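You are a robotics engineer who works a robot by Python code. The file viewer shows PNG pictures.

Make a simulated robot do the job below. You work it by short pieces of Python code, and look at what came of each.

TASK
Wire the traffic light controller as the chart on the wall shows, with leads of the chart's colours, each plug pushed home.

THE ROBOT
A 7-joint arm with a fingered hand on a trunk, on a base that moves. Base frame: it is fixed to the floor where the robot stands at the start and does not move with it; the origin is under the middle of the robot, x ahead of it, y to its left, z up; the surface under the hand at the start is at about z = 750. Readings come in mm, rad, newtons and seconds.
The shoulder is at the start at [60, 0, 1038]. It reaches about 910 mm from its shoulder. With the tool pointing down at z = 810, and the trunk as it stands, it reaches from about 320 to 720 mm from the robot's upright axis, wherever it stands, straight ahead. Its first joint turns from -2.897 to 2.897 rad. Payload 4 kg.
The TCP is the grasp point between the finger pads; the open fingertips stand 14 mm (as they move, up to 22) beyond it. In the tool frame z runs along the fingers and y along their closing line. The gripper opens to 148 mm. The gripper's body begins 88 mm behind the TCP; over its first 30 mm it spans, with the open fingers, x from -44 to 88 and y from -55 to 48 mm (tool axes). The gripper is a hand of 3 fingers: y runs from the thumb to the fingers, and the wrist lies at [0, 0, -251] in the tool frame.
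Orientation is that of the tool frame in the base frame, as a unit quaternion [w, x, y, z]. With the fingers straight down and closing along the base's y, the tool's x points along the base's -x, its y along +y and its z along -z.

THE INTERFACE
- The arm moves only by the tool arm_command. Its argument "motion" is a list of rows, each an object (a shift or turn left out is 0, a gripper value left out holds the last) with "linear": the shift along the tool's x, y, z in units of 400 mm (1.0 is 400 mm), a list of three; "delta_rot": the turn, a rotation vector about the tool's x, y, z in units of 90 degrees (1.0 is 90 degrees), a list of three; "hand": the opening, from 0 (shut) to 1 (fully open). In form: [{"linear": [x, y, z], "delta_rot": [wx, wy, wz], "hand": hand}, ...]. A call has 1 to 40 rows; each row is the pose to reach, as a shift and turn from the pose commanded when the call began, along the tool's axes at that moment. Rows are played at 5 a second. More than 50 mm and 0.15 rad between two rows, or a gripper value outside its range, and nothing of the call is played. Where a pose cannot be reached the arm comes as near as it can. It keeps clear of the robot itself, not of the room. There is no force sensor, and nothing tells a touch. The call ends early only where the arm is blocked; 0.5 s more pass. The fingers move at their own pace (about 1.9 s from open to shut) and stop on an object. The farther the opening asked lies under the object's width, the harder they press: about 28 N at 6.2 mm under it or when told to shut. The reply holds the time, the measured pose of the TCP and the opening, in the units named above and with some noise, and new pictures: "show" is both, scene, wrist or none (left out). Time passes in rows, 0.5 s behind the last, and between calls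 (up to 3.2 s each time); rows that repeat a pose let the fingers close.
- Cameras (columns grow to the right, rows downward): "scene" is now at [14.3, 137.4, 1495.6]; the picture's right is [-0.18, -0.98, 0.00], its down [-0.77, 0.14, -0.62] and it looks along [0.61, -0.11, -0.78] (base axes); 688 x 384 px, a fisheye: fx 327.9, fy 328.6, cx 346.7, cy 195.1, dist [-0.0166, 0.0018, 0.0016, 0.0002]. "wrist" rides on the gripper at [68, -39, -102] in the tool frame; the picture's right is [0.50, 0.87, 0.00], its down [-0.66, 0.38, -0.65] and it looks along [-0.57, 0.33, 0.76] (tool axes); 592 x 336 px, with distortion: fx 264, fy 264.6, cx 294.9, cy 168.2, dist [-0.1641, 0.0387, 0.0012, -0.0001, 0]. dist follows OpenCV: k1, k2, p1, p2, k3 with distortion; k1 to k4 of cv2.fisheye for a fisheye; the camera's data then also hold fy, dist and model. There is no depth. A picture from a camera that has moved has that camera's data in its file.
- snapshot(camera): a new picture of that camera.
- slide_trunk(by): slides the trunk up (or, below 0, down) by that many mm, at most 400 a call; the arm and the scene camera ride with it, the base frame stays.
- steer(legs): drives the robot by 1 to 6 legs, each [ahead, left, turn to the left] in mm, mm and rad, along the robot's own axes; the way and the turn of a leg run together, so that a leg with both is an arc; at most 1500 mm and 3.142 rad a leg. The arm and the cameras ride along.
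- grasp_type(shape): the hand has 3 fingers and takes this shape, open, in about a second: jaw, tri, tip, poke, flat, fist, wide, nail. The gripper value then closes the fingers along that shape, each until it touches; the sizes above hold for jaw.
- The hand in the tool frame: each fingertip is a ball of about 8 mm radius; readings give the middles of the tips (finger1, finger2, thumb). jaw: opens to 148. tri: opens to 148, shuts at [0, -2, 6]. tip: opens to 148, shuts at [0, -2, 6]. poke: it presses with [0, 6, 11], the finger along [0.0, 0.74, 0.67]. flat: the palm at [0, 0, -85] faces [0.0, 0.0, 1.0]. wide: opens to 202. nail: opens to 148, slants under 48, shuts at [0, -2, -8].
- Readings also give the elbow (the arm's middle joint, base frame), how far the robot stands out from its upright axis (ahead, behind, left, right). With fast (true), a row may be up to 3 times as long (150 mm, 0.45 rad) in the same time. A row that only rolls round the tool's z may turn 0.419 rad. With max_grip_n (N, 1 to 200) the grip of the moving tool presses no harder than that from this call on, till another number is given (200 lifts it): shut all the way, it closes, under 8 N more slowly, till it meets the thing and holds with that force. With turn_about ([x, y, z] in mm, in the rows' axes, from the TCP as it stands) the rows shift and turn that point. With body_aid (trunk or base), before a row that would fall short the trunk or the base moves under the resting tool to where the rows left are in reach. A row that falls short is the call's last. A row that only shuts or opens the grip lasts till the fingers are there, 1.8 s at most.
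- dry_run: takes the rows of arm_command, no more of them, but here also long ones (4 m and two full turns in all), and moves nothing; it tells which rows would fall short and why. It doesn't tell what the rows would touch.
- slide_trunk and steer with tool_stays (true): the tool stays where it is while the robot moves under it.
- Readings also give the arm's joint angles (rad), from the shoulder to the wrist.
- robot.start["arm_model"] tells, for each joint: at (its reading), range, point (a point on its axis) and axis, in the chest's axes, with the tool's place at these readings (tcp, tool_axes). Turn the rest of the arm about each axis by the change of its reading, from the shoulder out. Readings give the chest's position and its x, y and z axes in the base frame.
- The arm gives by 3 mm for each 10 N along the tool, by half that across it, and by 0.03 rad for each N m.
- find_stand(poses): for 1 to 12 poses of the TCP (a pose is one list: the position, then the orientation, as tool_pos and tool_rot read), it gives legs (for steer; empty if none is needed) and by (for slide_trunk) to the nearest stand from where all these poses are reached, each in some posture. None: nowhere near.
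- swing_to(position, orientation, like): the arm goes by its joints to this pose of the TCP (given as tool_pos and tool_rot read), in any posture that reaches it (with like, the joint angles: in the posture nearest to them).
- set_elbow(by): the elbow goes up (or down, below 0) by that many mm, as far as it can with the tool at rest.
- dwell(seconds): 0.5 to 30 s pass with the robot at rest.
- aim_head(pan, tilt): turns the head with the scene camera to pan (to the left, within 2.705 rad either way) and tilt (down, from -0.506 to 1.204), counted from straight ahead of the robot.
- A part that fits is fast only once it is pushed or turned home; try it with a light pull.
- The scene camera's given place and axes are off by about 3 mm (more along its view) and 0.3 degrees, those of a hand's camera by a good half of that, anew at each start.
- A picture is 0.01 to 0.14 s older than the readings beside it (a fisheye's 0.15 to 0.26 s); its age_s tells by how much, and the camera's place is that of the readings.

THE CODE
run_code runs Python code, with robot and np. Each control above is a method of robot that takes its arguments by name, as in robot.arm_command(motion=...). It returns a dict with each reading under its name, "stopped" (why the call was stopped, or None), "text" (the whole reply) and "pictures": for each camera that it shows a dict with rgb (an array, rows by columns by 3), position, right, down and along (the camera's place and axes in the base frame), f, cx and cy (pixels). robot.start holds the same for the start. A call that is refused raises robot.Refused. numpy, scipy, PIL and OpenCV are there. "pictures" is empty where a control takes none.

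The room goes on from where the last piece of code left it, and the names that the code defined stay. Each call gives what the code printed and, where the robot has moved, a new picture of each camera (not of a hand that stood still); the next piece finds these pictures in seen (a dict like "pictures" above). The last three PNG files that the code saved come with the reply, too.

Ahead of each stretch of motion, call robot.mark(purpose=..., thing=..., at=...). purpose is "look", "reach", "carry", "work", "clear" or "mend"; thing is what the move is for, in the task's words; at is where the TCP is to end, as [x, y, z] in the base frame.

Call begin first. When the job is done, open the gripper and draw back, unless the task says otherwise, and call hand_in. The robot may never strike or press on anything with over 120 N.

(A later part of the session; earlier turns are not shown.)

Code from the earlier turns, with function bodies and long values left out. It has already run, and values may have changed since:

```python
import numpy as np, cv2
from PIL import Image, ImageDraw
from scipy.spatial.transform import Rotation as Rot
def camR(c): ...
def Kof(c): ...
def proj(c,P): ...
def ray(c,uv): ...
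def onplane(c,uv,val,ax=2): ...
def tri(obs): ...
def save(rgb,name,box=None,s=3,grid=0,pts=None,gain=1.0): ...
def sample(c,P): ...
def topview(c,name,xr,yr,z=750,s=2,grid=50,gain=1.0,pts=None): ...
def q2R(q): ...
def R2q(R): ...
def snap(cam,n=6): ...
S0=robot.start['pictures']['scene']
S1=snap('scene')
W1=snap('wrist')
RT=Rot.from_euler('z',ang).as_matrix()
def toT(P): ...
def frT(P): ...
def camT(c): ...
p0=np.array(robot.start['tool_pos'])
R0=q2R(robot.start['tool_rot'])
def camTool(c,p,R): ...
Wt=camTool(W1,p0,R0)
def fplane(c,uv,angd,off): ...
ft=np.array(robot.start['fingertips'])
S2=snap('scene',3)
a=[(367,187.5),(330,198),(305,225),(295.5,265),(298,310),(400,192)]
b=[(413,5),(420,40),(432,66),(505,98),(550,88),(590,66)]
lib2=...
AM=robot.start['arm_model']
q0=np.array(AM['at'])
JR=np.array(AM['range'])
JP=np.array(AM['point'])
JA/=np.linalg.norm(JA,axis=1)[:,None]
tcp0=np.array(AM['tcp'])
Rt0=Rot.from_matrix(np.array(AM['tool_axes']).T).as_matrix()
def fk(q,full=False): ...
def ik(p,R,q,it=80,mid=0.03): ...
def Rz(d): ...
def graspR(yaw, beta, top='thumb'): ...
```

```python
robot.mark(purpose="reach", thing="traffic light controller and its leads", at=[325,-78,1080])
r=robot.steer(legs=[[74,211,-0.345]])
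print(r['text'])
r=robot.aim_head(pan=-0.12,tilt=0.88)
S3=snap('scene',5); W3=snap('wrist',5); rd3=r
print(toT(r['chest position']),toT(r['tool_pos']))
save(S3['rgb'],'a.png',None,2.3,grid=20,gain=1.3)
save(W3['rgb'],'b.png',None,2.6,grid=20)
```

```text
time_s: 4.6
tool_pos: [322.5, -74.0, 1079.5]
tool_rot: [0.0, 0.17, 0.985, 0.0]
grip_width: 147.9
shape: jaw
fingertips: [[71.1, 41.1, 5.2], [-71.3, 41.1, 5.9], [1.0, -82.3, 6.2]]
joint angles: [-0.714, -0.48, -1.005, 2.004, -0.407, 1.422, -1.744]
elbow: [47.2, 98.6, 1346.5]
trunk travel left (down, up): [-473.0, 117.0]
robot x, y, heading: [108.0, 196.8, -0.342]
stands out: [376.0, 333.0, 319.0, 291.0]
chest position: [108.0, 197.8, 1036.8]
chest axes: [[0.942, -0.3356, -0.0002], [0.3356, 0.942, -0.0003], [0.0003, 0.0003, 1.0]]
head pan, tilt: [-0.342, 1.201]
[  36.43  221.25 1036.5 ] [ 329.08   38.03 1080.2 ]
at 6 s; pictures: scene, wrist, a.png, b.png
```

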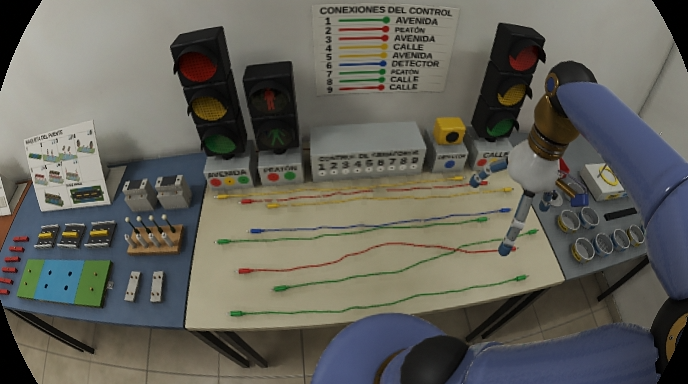

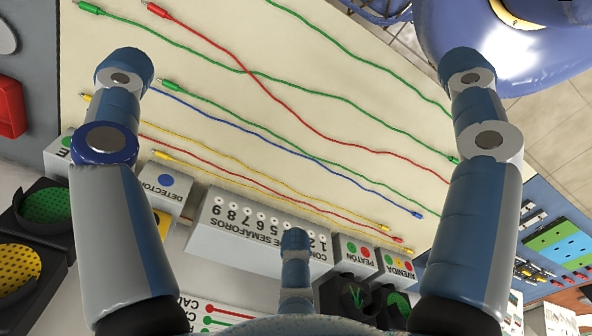

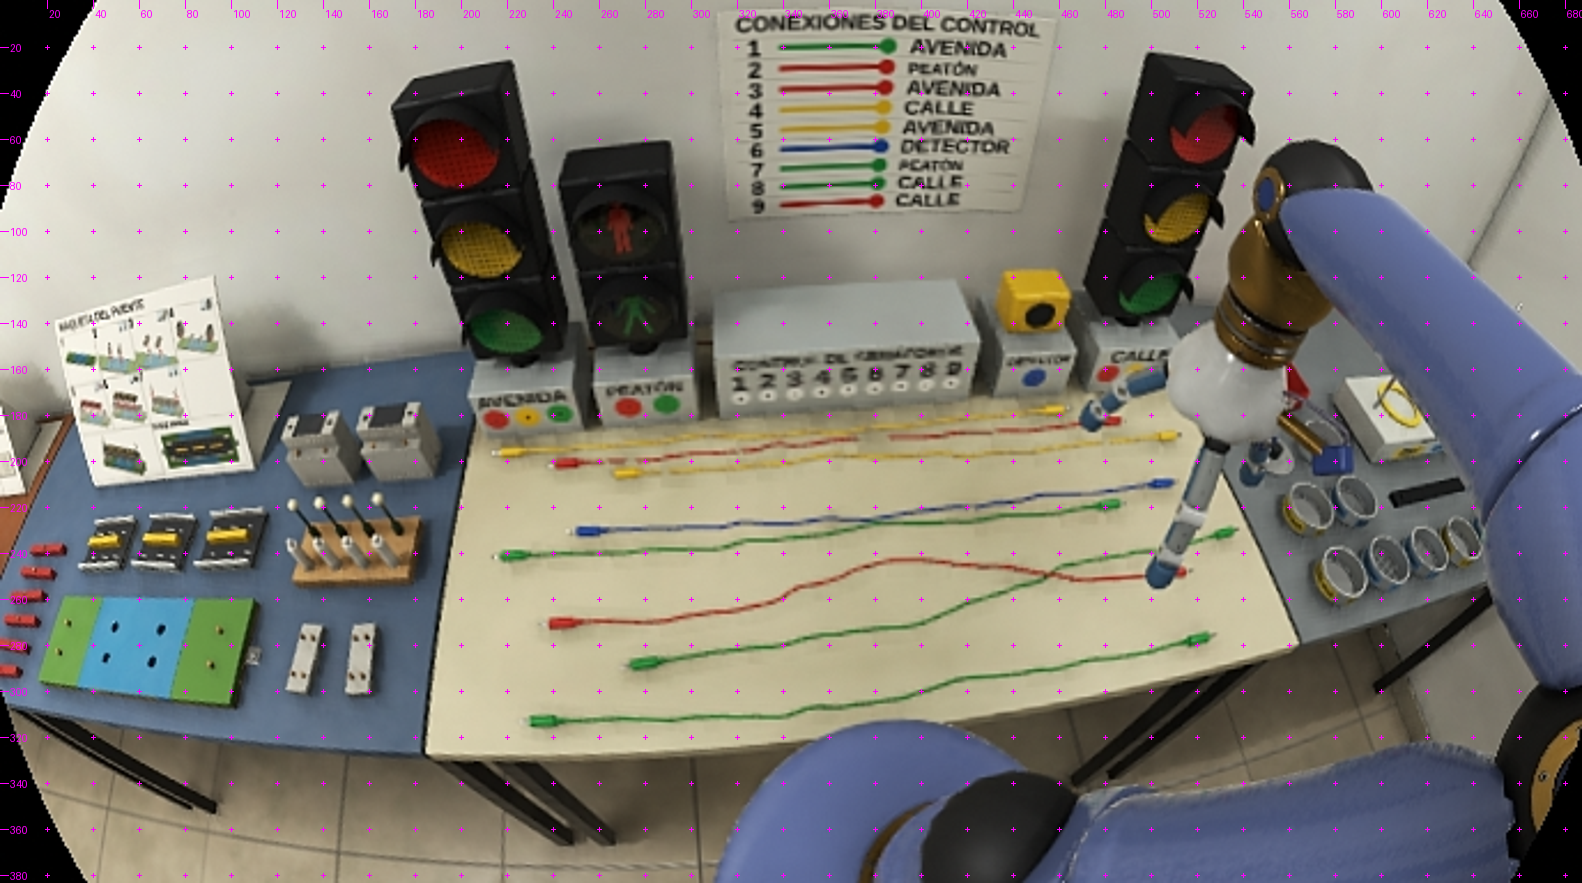

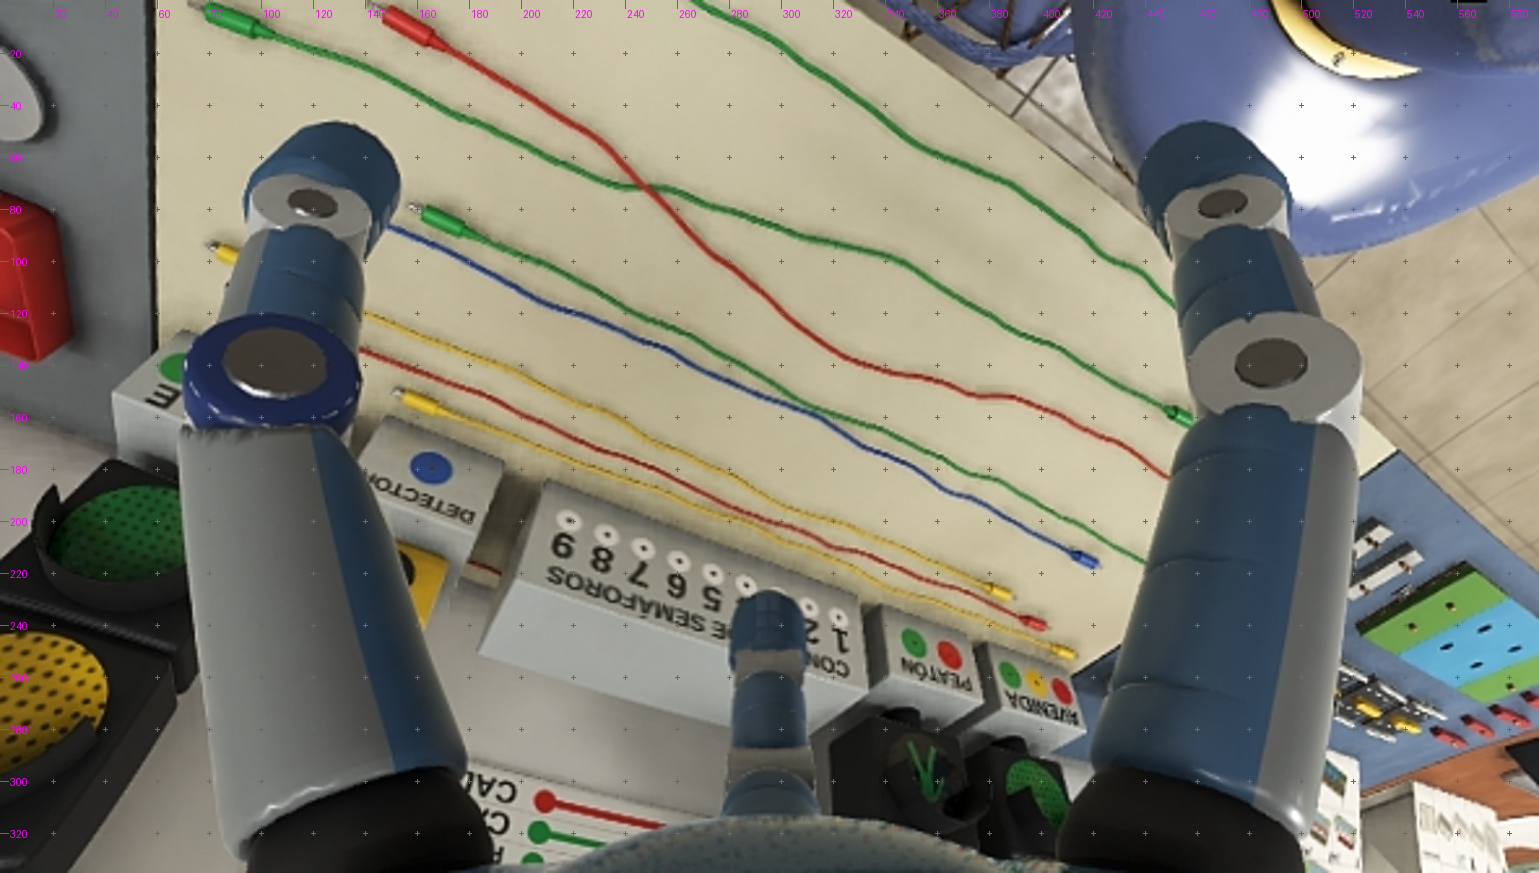

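```python
def faceview(c,name,yr,zr,n=745,s=3,grid=20,gain=1.0,pts=None):
    ys=np.arange(yr[1],yr[0],-1/s); zs=np.arange(zr[1],zr[0],-1/s)
    P=np.stack(np.broadcast_arrays(n,ys[None,:],zs[:,None]),-1).astype(float)
    im=Image.fromarray(np.clip(sample(c,P)*gain,0,255).astype(np.uint8)); D=ImageDraw.Draw(im)
    if grid:
        for z in range(int(np.ceil(zr[0]/grid))*grid,int(zr[1]),grid): D.text((2,(zr[1]-z)*s-5),str(z),fill=(255,0,255)); D.line([22,(zr[1]-z)*s,30,(zr[1]-z)*s],fill=(255,0,255))
        for y in range(int(np.ceil(yr[0]/grid))*grid,int(yr[1]),grid): D.text(((yr[1]-y)*s-8,2),str(y),fill=(255,0,255)); D.line([(yr[1]-y)*s,12,(yr[1]-y)*s,20],fill=(255,0,255))
    if pts is not None:
        for p in pts:
            u=(yr[1]-p[1])*s; v=(zr[1]-p[2])*s; D.line([u-4,v,u+4,v],fill=(0,255,255)); D.line([u,v-4,u,v+4],fill=(0,255,255))
    if name: im.save(name)
    return im
def vstack(ims,name):
    W=max(i.width for i in ims); o=Image.new('RGB',(W,sum(i.height for i in ims))); y=0
    for i in ims: o.paste(i,(0,y)); y+=i.height
    if name: o.save(name)
    return o
def hstack(ims,name):
    H=max(i.height for i in ims); o=Image.new('RGB',(sum(i.width for i in ims),H)); x=0
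    for i in ims: o.paste(i,(x,0)); x+=i.width
    if name: o.save(name)
    return o
V={k:camT(v) for k,v in dict(S0=S0,S1=S1,S2=S2,S3=S3,W1=W1,W3=W3).items()}
vstack([faceview(c,None,(-330,760),(715,850),s=1.5,grid=50,gain=1.2) for c in V.values()],'a.png')
```

```text
at 6 s; pictures: a.png
```

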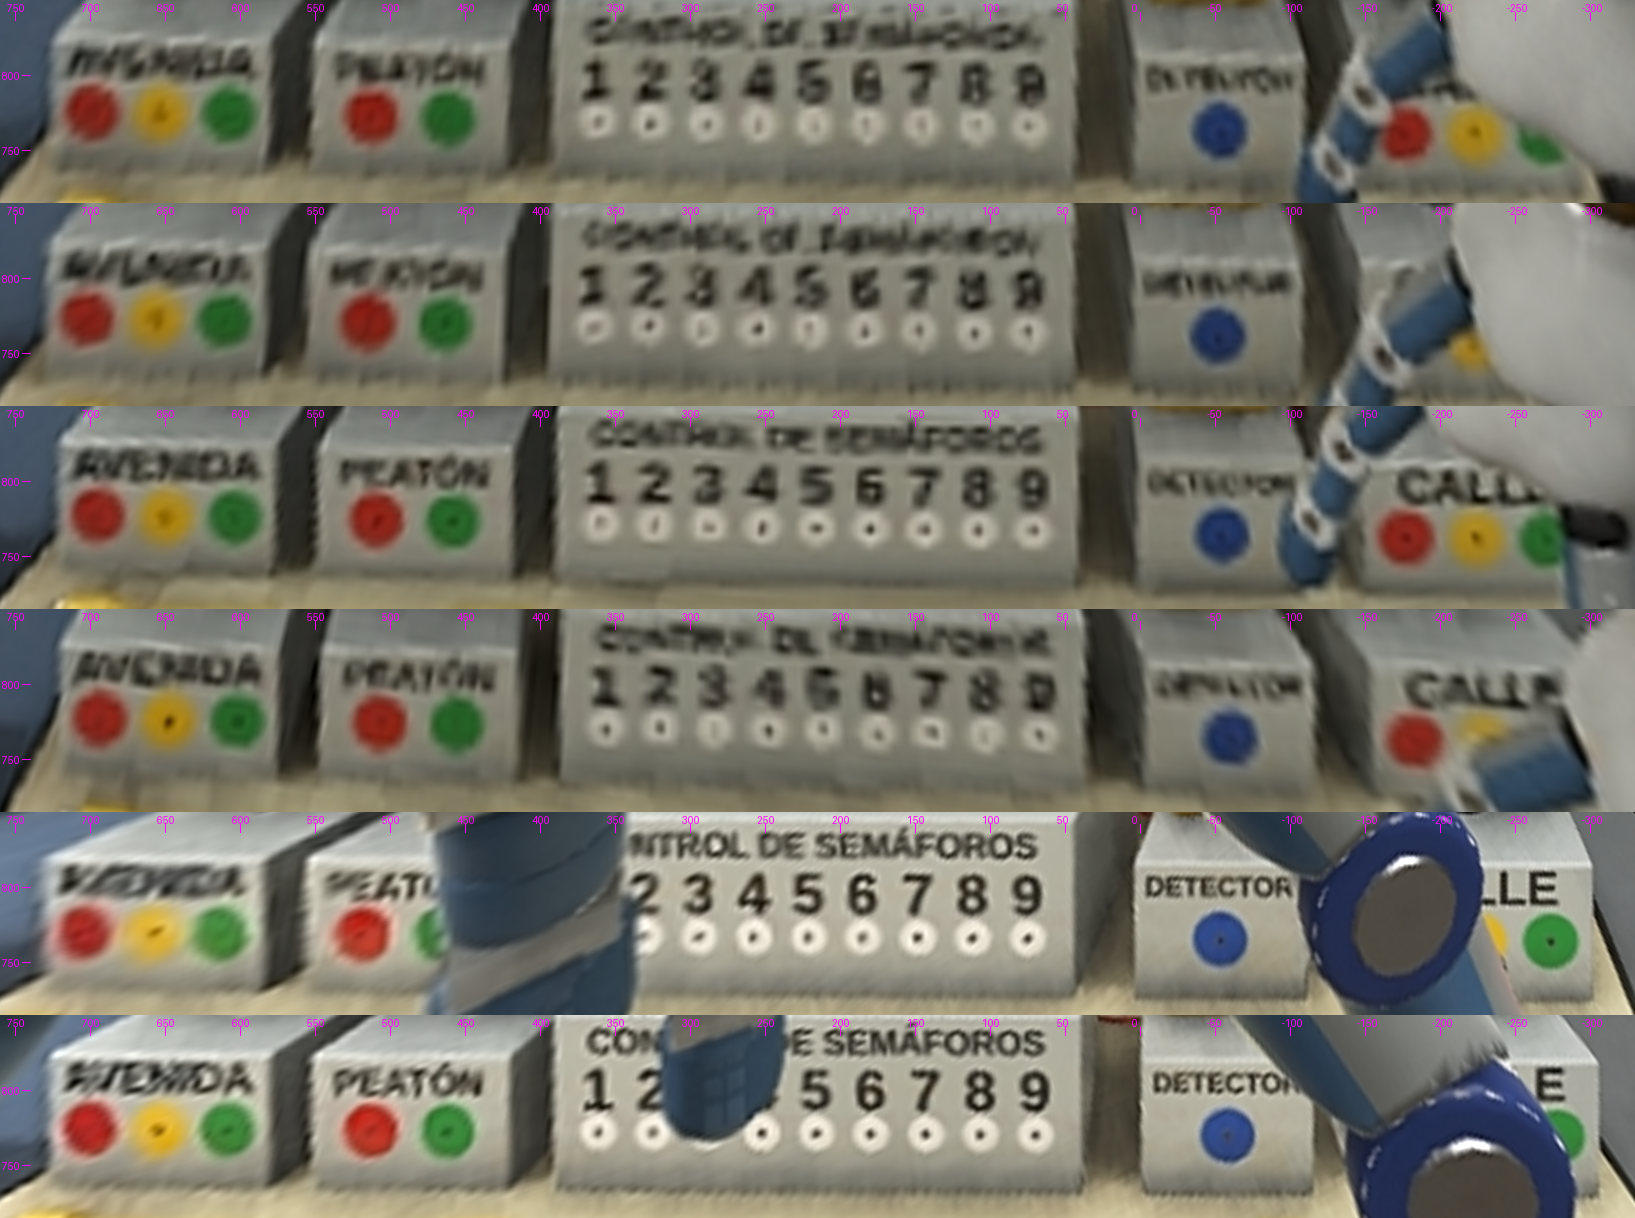

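```python
from scipy.optimize import least_squares, minimize
SY=dict(Ar=700,Ay=654,Ag=608,Pr=512,Pg=461,s1=361,s2=325,s3=289,s4=253,s5=217,s6=181,s7=145,s8=109,s9=73,det=-55,Cr=-178,Cy=-224,Cg=-272)
def disc_fit(c,key,y0,z0,n=745,search=9,s=4,dbg=False):
    r0=12.0 if key[0]=='s' else 18.0
    h=r0+search+5
    ys=np.arange(y0+h,y0-h,-1/s); zs=np.arange(z0+h,z0-h,-1/s)
    P=np.stack(np.broadcast_arrays(n,ys[None,:],zs[:,None]),-1).astype(float)
    I=sample(c,P)
    if key[0]=='s': F=I.min(2)
    else: F=(I.max(2)-I.min(2))
    g=np.arange(-int((r0+3)*s),int((r0+3)*s)+1)/s; rr=np.hypot(g[:,None],g[None,:])
    Kk=((rr<r0)&(rr>r0-3)).astype(np.float32); Ko=((rr>=r0)&(rr<r0+3)).astype(np.float32)
    Kk=Kk/Kk.sum()-Ko/Ko.sum()
    M=cv2.matchTemplate(F.astype(np.float32),Kk,cv2.TM_CCORR)
    M=cv2.GaussianBlur(M,(0,0),1)
    i,j=np.unravel_index(M.argmax(),M.shape); o=(len(g)-1)//2
    return np.array([n,ys[j+o],zs[i+o]]),float(M.max())
vis={'S0':'Ar Ay Ag Pr Pg s1 s2 s3 s4 s5 s6 s7 s8 s9 det Cy','S1':'Ar Ay Ag Pr Pg s1 s2 s3 s4 s5 s6 s7 s8 s9 det','S2':'Ar Ay Ag Pr Pg s1 s2 s3 s4 s5 s6 s7 s8 s9 det Cr Cy','S3':'Ar Ay Ag Pr Pg s1 s2 s3 s4 s5 s6 s7 s8 s9 det Cr','W1':'Ar Ay Ag Pr s3 s4 s5 s6 s7 s8 s9 det Cg','W3':'Ar Ay Ag Pr Pg s1 s5 s6 s7 s8 s9 det'}
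OBS=[]
for v,ks in vis.items():
    out=[]
    for k in ks.split():
        P,sc=disc_fit(V[v],k,SY[k],768); OBS.append((v,k,proj(V[v],P)[0])); out.append(f'{k}:{P[1]:.1f},{P[2]:.1f}')
    print(v,' '.join(out))
def corr(c,d):
    R=camR(c); e=dict(c); e['position']=np.asarray(c['position'])+d[:3]@R
    R2=Rot.from_rotvec(np.radians(d[3:6])).as_matrix().T@R
    e['right'],e['down'],e['along']=R2
    return e
keys=list(SY); vs=list(vis)
def unpack(x):
    n0,sl,z0=x[:3]; Y=dict(zip(keys,x[3:21])); return n0,sl,z0,Y,x[21:27],x[27:33],x[33:].reshape(-1,6)
def res(x):
    n0,sl,z0,Y,ds,dw,dv=unpack(x); r=[]
    C={v:corr(V[v],(ds if v[0]=='S' else dw)+dv[i]) for i,v in enumerate(vs)}
    for v,k,uv in OBS: r+=list((proj(C[v],[n0+sl*(Y[k]-200)/1000,Y[k],z0])[0]-uv)/0.2)
    r+=list(ds/[2,2,4,.25,.25,.25])+list(dw/[1.2,1.2,2,.15,.15,.15])+list((dv/[1,1,1,.12,.12,.12]).ravel())
    return np.array(r)
x0=np.r_[745,0,768,[SY[k] for k in keys],np.zeros(12+6*len(vs))]
o=least_squares(res,x0); u=unpack(o.x); print(u, np.sqrt(np.mean(o.fun**2)))
print(np.sqrt(np.diag(np.linalg.inv(o.jac.T@o.jac)))[:5])
```

```text
S0 Ar:699.8,775.8 Ay:652.5,775.0 Ag:606.8,774.5 Pr:512.8,772.5 Pg:461.2,772.0 s1:362.2,771.0 s2:326.2,770.2 s3:289.2,769.5 s4:254.5,768.5 s5:217.0,767.8 s6:181.5,767.2 s7:146.0,766.8 s8:108.8,766.0 s9:74.2,766.0 det:-52.8,763.5 Cy:-223.0,760.2
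S1 Ar:703.0,773.5 Ay:656.0,773.0 Ag:609.2,772.2 Pr:514.8,770.8 Pg:463.5,769.5 s1:363.8,769.0 s2:329.2,769.5 s3:292.0,767.0 s4:255.5,766.8 s5:219.5,765.8 s6:183.2,766.8 s7:147.8,766.0 s8:110.8,765.8 s9:75.0,763.5 det:-51.8,762.0
S2 Ar:695.5,778.2 Ay:649.0,777.2 Ag:603.2,776.0 Pr:509.5,774.2 Pg:458.2,773.5 s1:359.2,773.2 s2:323.8,772.8 s3:288.0,772.0 s4:252.0,770.2 s5:216.0,770.8 s6:179.5,770.0 s7:144.2,768.5 s8:107.2,768.0 s9:72.0,767.2 det:-54.2,764.8 Cr:-177.0,762.8 Cy:-224.2,761.8
S3 Ar:693.8,777.5 Ay:647.8,776.0 Ag:601.5,776.0 Pr:507.2,774.2 Pg:455.5,774.0 s1:356.0,772.8 s2:319.8,772.8 s3:284.2,770.8 s4:247.5,770.0 s5:211.2,769.5 s6:175.5,769.0 s7:139.8,768.2 s8:102.8,767.2 s9:67.0,768.2 det:-59.5,764.8 Cr:-182.8,763.2
W1 Ar:706.2,769.8 Ay:658.0,770.0 Ag:611.5,769.8 Pr:518.2,768.8 s3:294.2,768.2 s4:257.2,767.5 s5:220.8,768.2 s6:184.8,768.2 s7:148.2,767.0 s8:111.8,767.2 s9:75.0,766.8 det:-53.0,765.5 Cg:-273.5,764.2
W3 Ar:701.2,774.2 Ay:653.8,774.5 Ag:608.0,774.2 Pr:513.0,773.5 Pg:461.5,773.0 s1:361.5,775.0 s5:215.8,772.2 s6:179.8,771.2 s7:143.0,771.2 s8:106.5,771.5 s9:69.8,771.2 det:-58.0,770.0
(np.float64(726.883481239299), np.float64(10.87070133987147), np.float64(786.1917228131116), {'Ar': np.float64(683.0984617246066), 'Ay': np.float64(636.8018617587335), 'Ag': np.float64(591.2884007384813), 'Pr': np.float64(498.3969547839172), 'Pg': np.float64(447.78250069062875), 's1': np.float64(350.52443360524825), 's2': np.float64(315.4511291390416), 's3': np.float64(279.8671746246563), 's4': np.float64(244.41591497372323), 's5': np.float64(208.9400255654792), 's6': np.float64(173.89931329164327), 's7': np.float64(138.8865647234811), 's8': np.float64(103.23151598964454), 's9': np.float64(68.33798534369474), 'det': np.float64(-54.449936171982074), 'Cr': np.float64(-173.4400428145945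), 'Cy': np.float64(-219.15339979208142), 'Cg': np.float64(-263.8731400239573)}, array([ 1.22,  0.99, -1.09,  0.03,  0.3 , -0.21]), array([ 0.16,  0.04,  0.6 , -0.09,  0.08,  0.07]), array([[ 0.  , -0.09,  0.06,  0.01,  0.03, -0.02],
       [ 0.18,  0.01,  0.3 ,  0.01,  0.04, -0.05],
       [ 0.24,  0.15, -0.54,  0.03,  0.  , -0.01],
       [-0.12,  0.17,  0.11, -0.04,  0.  ,  0.03],
       [ 0.01,  0.52, -0.23, -0.12,  0.03, -0.01],
       [ 0.1 , -0.49,  0.38,  0.07,  0.02,  0.06]])) 0.544486272302148
[3.16 2.93 3.28 4.21 3.95]
at 6 s; pictures: none, as the robot has not moved
```

```python
n0,sl,z0,Y,ds,dw,dv=u
VC={v:corr(V[v],(ds if v[0]=='S' else dw)+dv[i]) for i,v in enumerate(vs)}
vstack([faceview(VC[v],None,(-330,760),(730,870),n=729,s=1.5,grid=50,gain=1.2) for v in ['S2','S3','W1','W3']],'a.png')
for z in (745,752):
    pass
ims=[topview(VC[v],None,(380,760),(-330,0),z=752,s=1.6,gain=1.1) for v in ['S2','W1','W3']]
hstack(ims,'b.png')
topview(VC['S3'],'c.png',(250,800),(-350,760),z=752,s=1.45,gain=1.2)
```

```text
at 6 s; pictures: a.png, b.png, c.png
```

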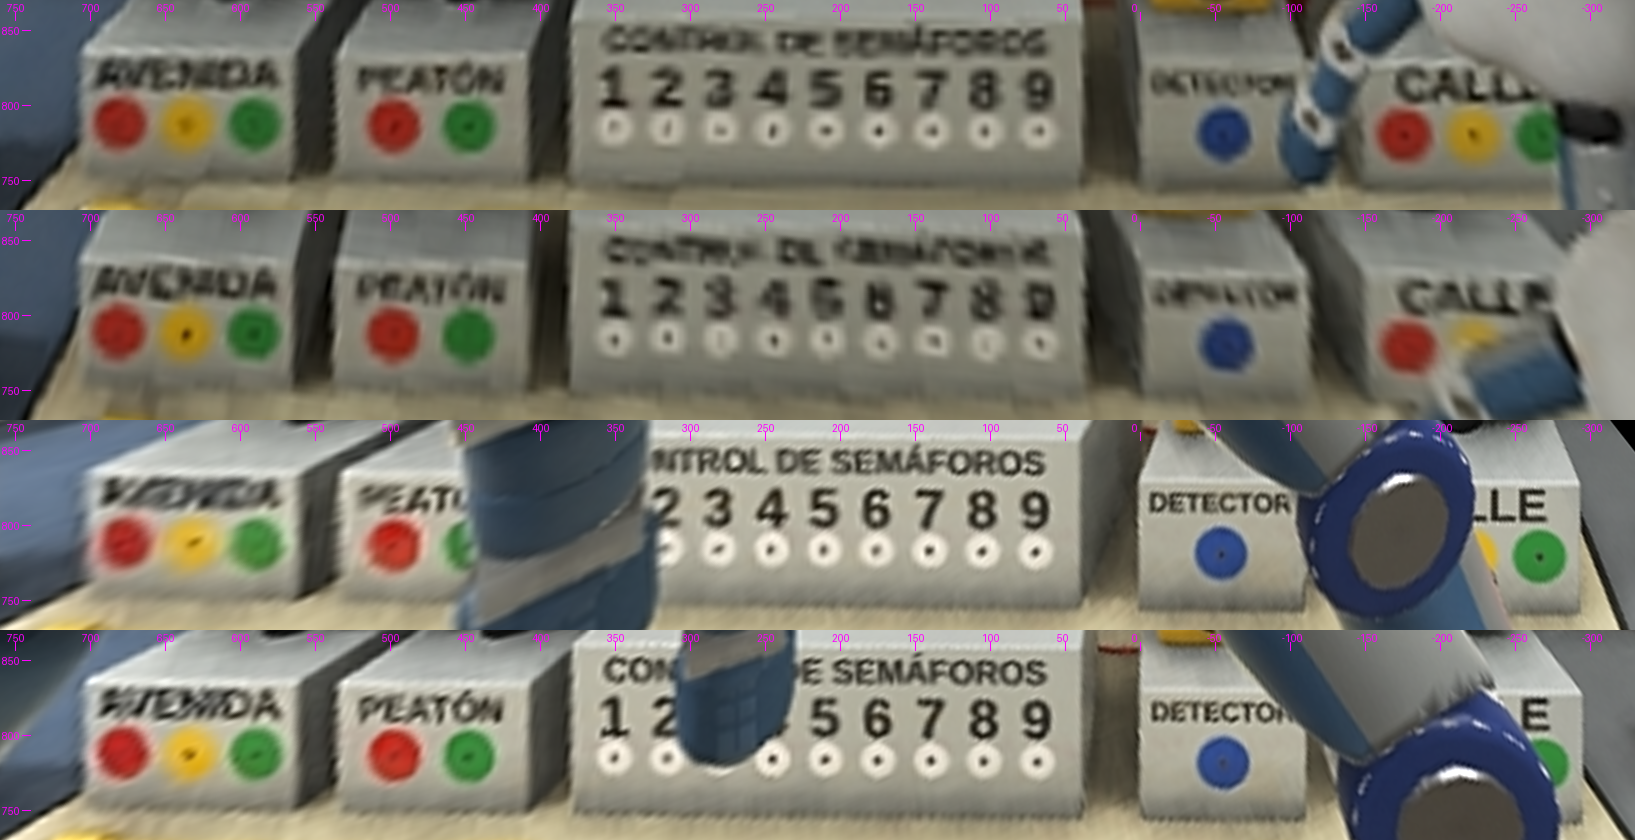

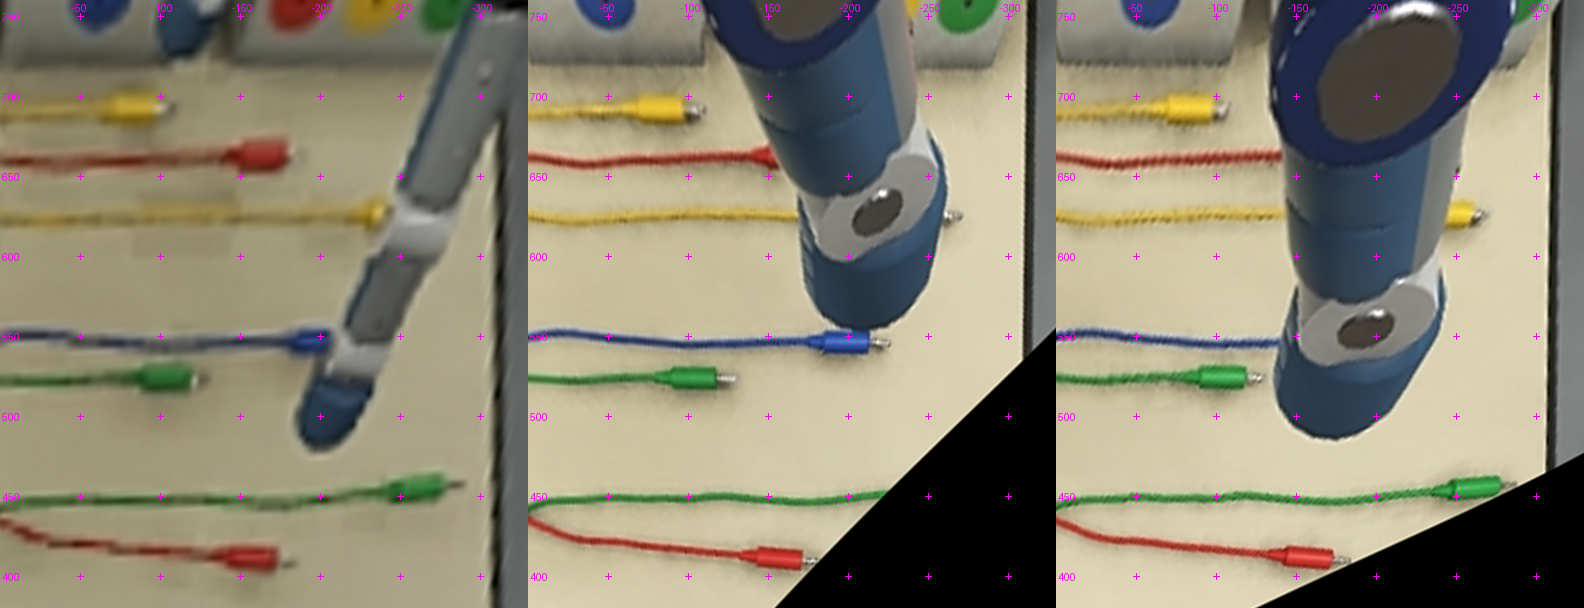

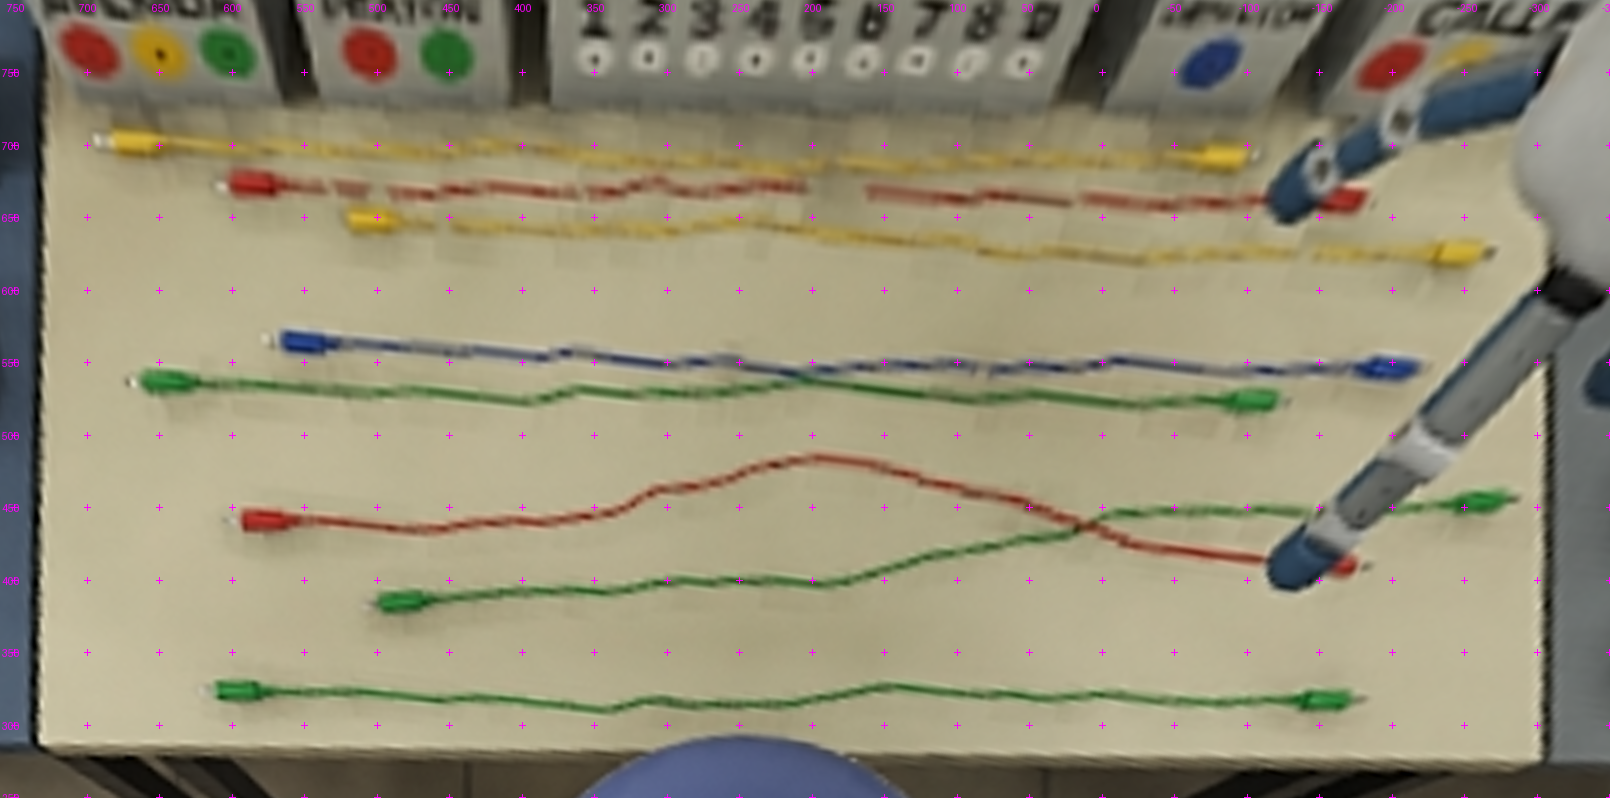

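```python
save(S3['rgb'],'a.png',(160,15,330,195),6,grid=10,gain=2.2)
save(S1['rgb'],'b.png',(215,105,345,270),6.5,grid=10,gain=2.2)
save(W3['rgb'],'c.png',(300,215,440,336),8,grid=10,gain=2.0)
```

```text
at 6 s; pictures: a.png, b.png, c.png
```

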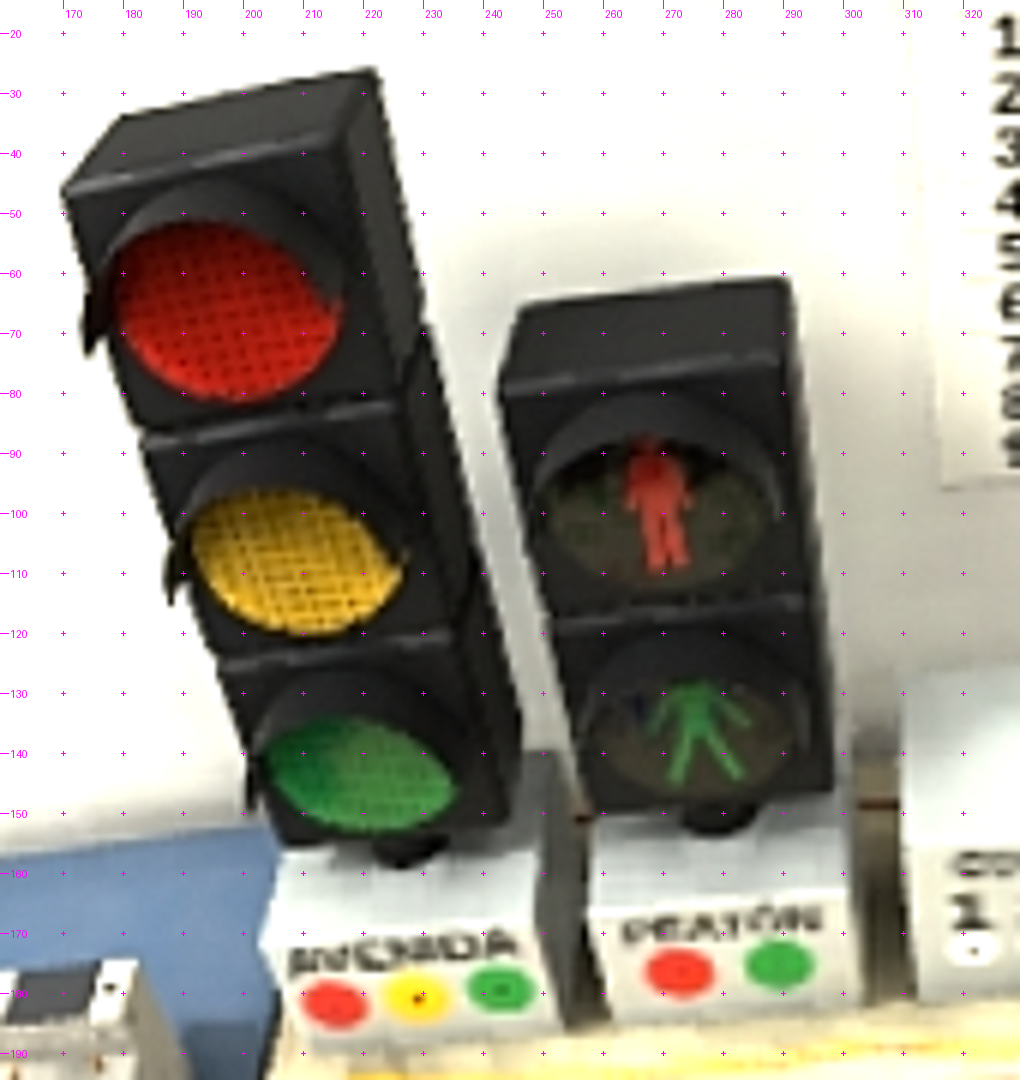

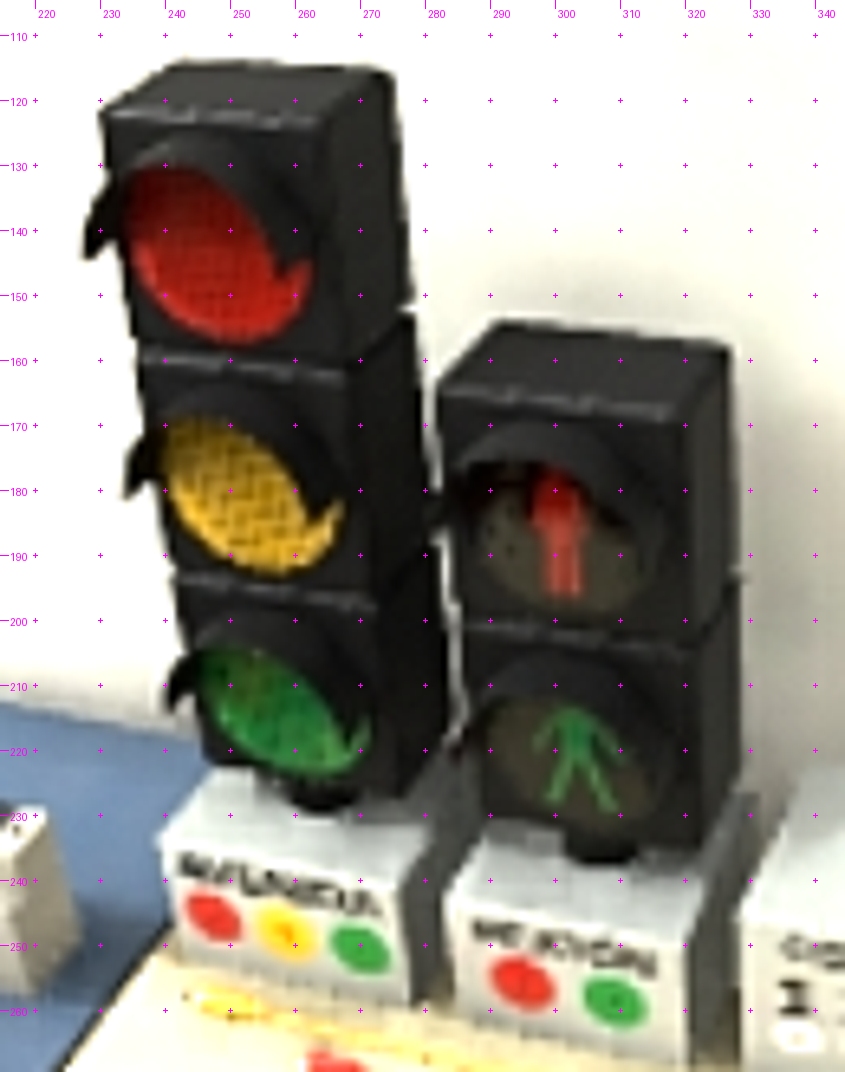

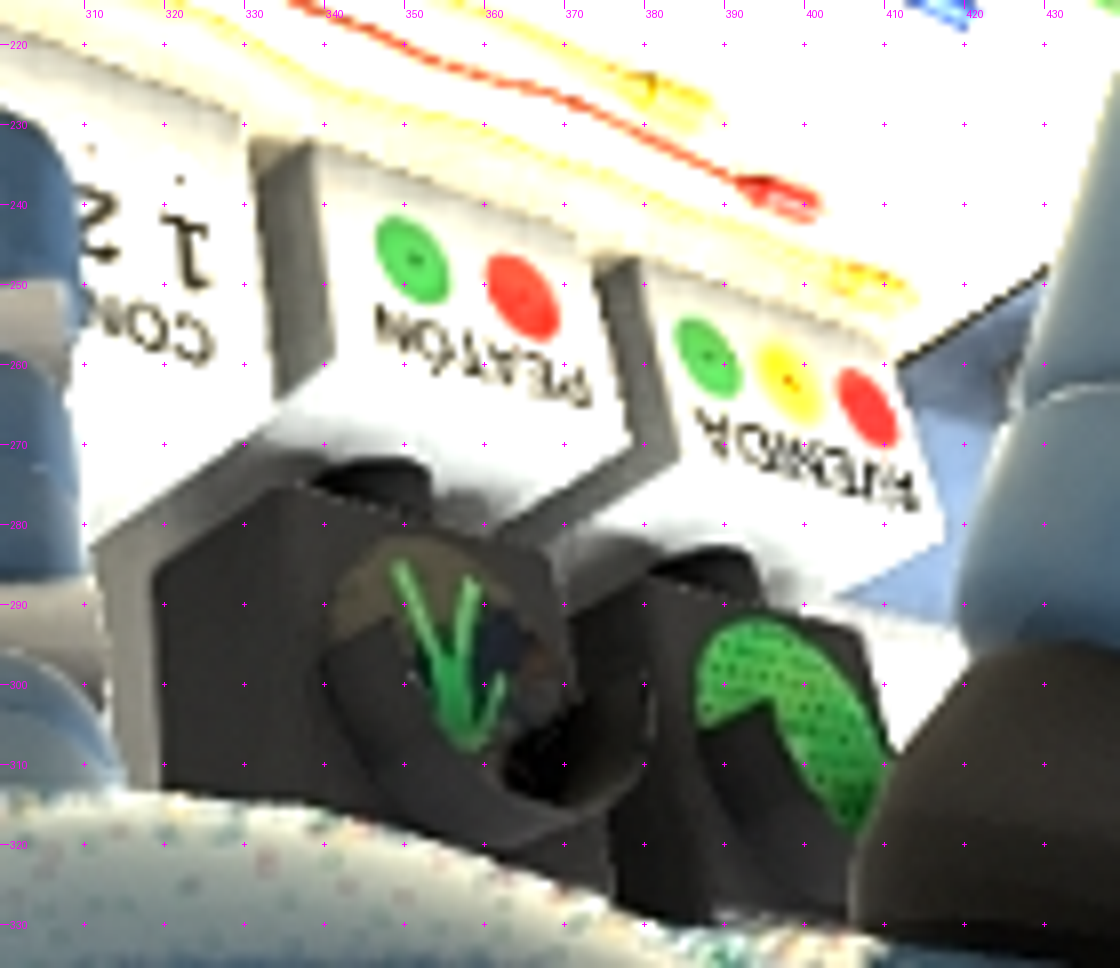

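```python
for k,o in {'A red visor L':[('S3',(174.3,73)),('S1',(228,144))],'A green visor R':[('W3',(396,302)),('S1',(267.5,219))],'A top FL':[('S3',(169.5,46)),('S1',(230,121.5))],'A top FR':[('S3',(215,37.5)),('S1',(263.5,123))],'A top BR':[('S3',(222,26)),('S1',(275,115.5))],'P bot FR':[('W3',(335,275.5)),('S3',(298,145.5)),('S1',(322.5,235))],'P top FR':[('S3',(290,73.5)),('S1',(318,168))],'P top BR':[('S3',(291,61)),('S1',(327,157.5))],'chart':[('S1',(353.2,195.3)),('W1',(233,319)),('S3',(316.3,96))],'ctl bl':[('S1',(337.5,222.5)),('W1',(260,293.5)),('W3',(310.5,283))],'ctl fr':[('S1',(437,263)),('S0',(415.5,135.5)),('W1',(186.7,220.3))]}.items():
    P,e=tri([(VC[v],uv) for v,uv in o]); print(k,P,e)
RT_old=RT.copy()
ang=np.radians(-20.12); RT=Rot.from_euler('z',ang).as_matrix()
O2N=RT.T@RT_old
SOCK={k:O2N@np.array([n0+sl*(Y[k]-200)/1000,Y[k],z0]) for k in Y}
for k in SOCK: print(k,SOCK[k])
def reT(c):
    d=dict(c)
    for k in ['position','right','down','along']: d[k]=O2N@np.asarray(c[k])
    return d
VN={k:reT(c) for k,c in VC.items()}
print(toT(rd3['chest position']))
hstack([topview(VN[v],None,(600,760),(450,720),z=755,s=3,grid=20,gain=1.1) for v in ['S3','W3']],'a.png')
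```

```text
A red visor L [ 732.81  684.61 1172.01] [[0.22, -0.08], [-0.19, 0.03]]
A green visor R [735.42 584.03 917.59] [[-0.1, 0.38], [-0.05, 0.36]]
A top FL [ 776.11  696.07 1227.39] [[0.26, -0.01], [-0.2, -0.04]]
A top FR [ 768.27  575.49 1229.24] [[0.17, -0.42], [-0.19, 0.33]]
A top BR [ 841.51  573.33 1229.26] [[0.21, -0.07], [-0.17, 0.03]]
P bot FR [772.76 412.75 860.61] [[-0.54, 0.66], [0.29, 0.54], [-0.46, 0.08]]
P top FR [ 754.08  410.2  1112.86] [[0.14, 0.06], [-0.09, -0.06]]
P top BR [ 838.91  409.79 1105.71] [[0.14, -0.35], [-0.16, 0.3]]
chart [930.01 346.93 928.1 ] [[-0.35, 0.1], [0.02, -0.2], [0.33, -0.34]]
ctl bl [860.05 386.11 853.61] [[-0.57, 0.15], [1.9, -0.99], [-2.49, 1.45]]
ctl fr [724.92  40.12 859.53] [[-0.35, -0.31], [0.32, 0.41], [-0.11, 0.11]]
Ar [724.7  690.98 786.19]
Ay [724.7  644.68 786.19]
Ag [724.7  599.17 786.19]
Pr [724.69 506.27 786.19]
Pg [724.69 455.65 786.19]
s1 [724.68 358.39 786.19]
s2 [724.68 323.31 786.19]
s3 [724.68 287.73 786.19]
s4 [724.68 252.27 786.19]
s5 [724.68 216.79 786.19]
s6 [724.68 181.75 786.19]
s7 [724.67 146.74 786.19]
s8 [724.67 111.08 786.19]
s9 [724.67  76.18 786.19]
det [724.66 -46.61 786.19]
Cr [ 724.66 -165.61  786.19]
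Cy [ 724.66 -211.32  786.19]
Cg [ 724.65 -256.05  786.19]
[  34.04  221.63 1036.5 ]
at 6 s; pictures: a.png
```

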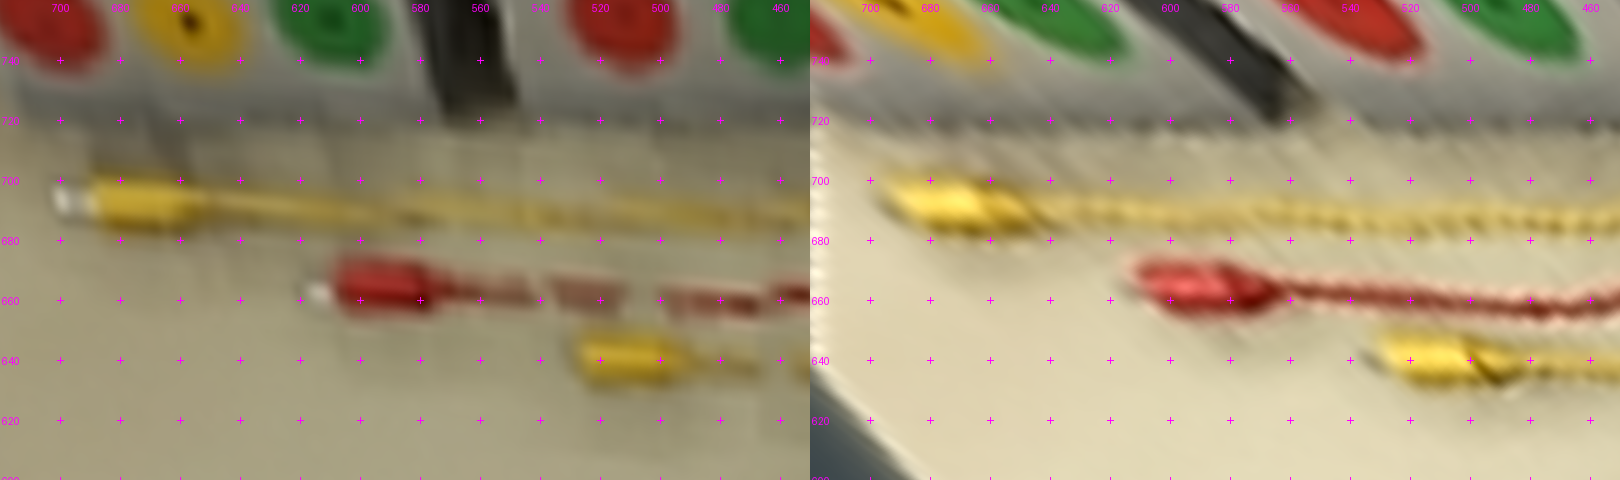

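```python
lib3=r'''
from scipy.spatial.transform import Slerp
ST={}
def pose(rd): return toT(rd['tool_pos']), RT.T@q2R(rd['tool_rot'])
def sync(rd):
    ST['p'],ST['R']=pose(rd)
def hv(w): return float(np.clip(w/148.0,0,1))
def rotang(A,B): return np.linalg.norm(Rot.from_matrix(A.T@B).as_rotvec())
def path(wps,v=40,w=0.13,rnd=25,ease=True,minrows=1):
    """wps: list of (p,R,width or None); corner-rounded, eased; returns row poses"""
    P=[ST['p']]+[np.asarray(a[0],float) for a in wps]; Rs=[ST['R']]+[a[1] for a in wps]
    H=[ST['w']]
    for a in wps: H.append(H[-1] if len(a)<3 or a[2] is None else a[2])
    L=[max(np.linalg.norm(P[i+1]-P[i])/v,rotang(Rs[i],Rs[i+1])/w,1e-3) for i in range(len(wps))]
    s=np.r_[0,np.cumsum(L)]; S=s[-1]; sl=Slerp(s,Rot.from_matrix(np.array(Rs))); P=np.array(P)
    ta=min(2.0,np.sqrt(2.0*S)) if ease else 0
    vm=ta/2.0 if ease else 1
    Tt=S/vm+ta; N=max(minrows,int(np.ceil(Tt-1e-6))); out=[]
    for k in range(1,N+1):
        t=Tt*k/N
        if not ease: u=S*k/N
        elif t<ta: u=vm*t*t/(2*ta)
        elif t>Tt-ta: u=S-vm*(Tt-t)**2/(2*ta)
        else: u=vm*(t-ta/2)
        u=float(np.clip(u,0,S))
        h=min(rnd/v,u,S-u); us=np.linspace(u-h,u+h,9).clip(0,S)
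        p=np.array([np.interp(us,s,P[:,j]).mean() for j in range(3)])
        R=sl(us).mean().as_matrix()
        i=min(np.searchsorted(s,u-1e-9,side='left'),len(wps)); out.append((p,R,H[max(i,1)]))
    return out
def rows(ps):
    return [dict(linear=(ST['R'].T@(p-ST['p'])/400).tolist(),delta_rot=(Rot.from_matrix(ST['R'].T@R).as_rotvec()/(np.pi/2)).tolist(),hand=hv(w)) for p,R,w in ps]
LOG=[]
def play(ps,show=None,**kw):
    rd=None
    while ps:
        part,ps=ps[:40],ps[40:]
        rd=robot.arm_command(motion=rows(part),**kw)
        ST['p'],ST['R'],ST['w']=np.array(part[-1][0],float),part[-1][1],part[-1][2]; ST['rd']=rd
        p,R=pose(rd); e=p-ST['p']; er=np.degrees(Rot.from_matrix(R@ST['R'].T).as_rotvec())
        LOG.append((rd['time_s'],ST['p'].copy(),ST['R'].copy(),p,R,rd['fingertips'],rd['joint angles']))
        print(f"t={rd['time_s']} rows={len(part)} p={p} err={e} rot={er} w={rd['grip_width']} tips={rd['fingertips']} q={rd['joint angles']}")
        if rd['stopped']:
            print('STOPPED',rd['stopped']); print(rd['text']); sync(rd); raise RuntimeError('stopped')
    return rd
def dry(ps):
    r=robot.dry_run(motion=rows(ps[:40])); print(len(ps),'rows;',r['text']); return r
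def mark(purpose,thing,p): robot.mark(purpose=purpose,thing=thing,at=[round(float(v),1) for v in frT(p)])
def shot(cam='wrist',n=3):
    c=camT(snap(cam,n)); c['tp'],c['tR']=pose(ST['rd']); c['cp'],c['cR']=ST['p'].copy(),ST['R'].copy(); c['tips']=np.array(ST['rd']['fingertips']); c.pop('all'); c.pop('rd'); return c
'''
open('lib3.py','w').write(lib3); exec(lib3)
sync(rd3); ST['w']=148; ST['rd']=rd3
ST['R']=Rot.from_matrix(ST['R']).as_matrix()
ZT=749.5
Rg=graspR(88,40,'f1')
pin=np.array([664,586,ZT+8])
pA=pin-Rg[:,2]*90+np.array([-15,0,25])
print(pA)
ps=path([(pA,Rg,28)]); dry(ps)
```

```text
[646.59 517.1  840.35]
18 rows; every row is in reach
fingertips at the last pose, as now bent (base frame): [[806.0, 315.0, 898.0], [842.0, 215.0, 804.0], [710.0, 268.0, 804.0]]
at 6 s; pictures: scene, wrist
```

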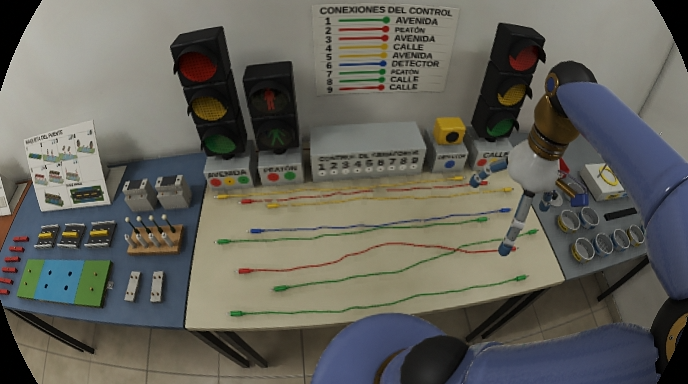

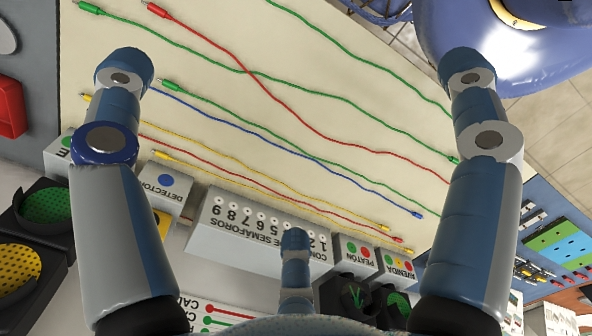

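```python
mark('reach','red lead, left plug',pA)
rd=play(ps)
print(rd['text'])
WA=shot(); SA=shot('scene',2)
print({k:v for k,v in camTool(WA,WA['tp'],WA['tR']).items() if k in('position','right','down','along')})
save(WA['rgb'],'a.png',None,2.6,grid=20,pts=proj(WA,WA['tp']+WA['tips']@WA['tR'].T))
save(SA['rgb'],'b.png',(180,60,500,260),5,gain=1.3)
```

```text
t=9.8 rows=18 p=[644.93 514.34 838.  ] err=[-1.66 -2.76 -2.35] rot=[-0.05  0.08  0.12] w=27.2 tips=[[18.9, 10.6, 5.8], [-18.0, 10.2, 6.1], [0.3, -22.0, 6.0]] q=[-0.55, 1.068, -0.63, 1.379, 1.585, 1.312, -1.157]
time_s: 9.8
tool_pos: [782.5, 261.1, 838.0]
tool_rot: [-0.138, 0.595, 0.684, 0.399]
grip_width: 27.2
shape: jaw
fingertips: [[18.9, 10.6, 5.8], [-18.0, 10.2, 6.1], [0.3, -22.0, 6.0]]
joint angles: [-0.55, 1.068, -0.63, 1.379, 1.585, 1.312, -1.157]
elbow: [473.6, 215.9, 1172.2]
joints allow a turn about the tool's z of: [4.014, -1.745]
trunk travel left (down, up): [-473.0, 117.0]
robot x, y, heading: [107.6, 196.4, -0.342]
stands out: [671.0, 333.0, 327.0, 291.0]
chest position: [108.3, 196.5, 1036.1]
chest axes: [[0.9422, -0.3351, -0.0001], [0.3351, 0.9422, -0.0001], [0.0001, 0.0001, 1.0]]
head pan, tilt: [-0.119, 0.88]
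{'position': array([  68.39,  -38.64, -103.59]), 'right': array([0.5 , 0.87, 0.  ]), 'down': array([-0.65,  0.38, -0.65]), 'along': array([-0.57,  0.32,  0.76])}
at 10 s; pictures: scene, wrist, a.png, b.png
```

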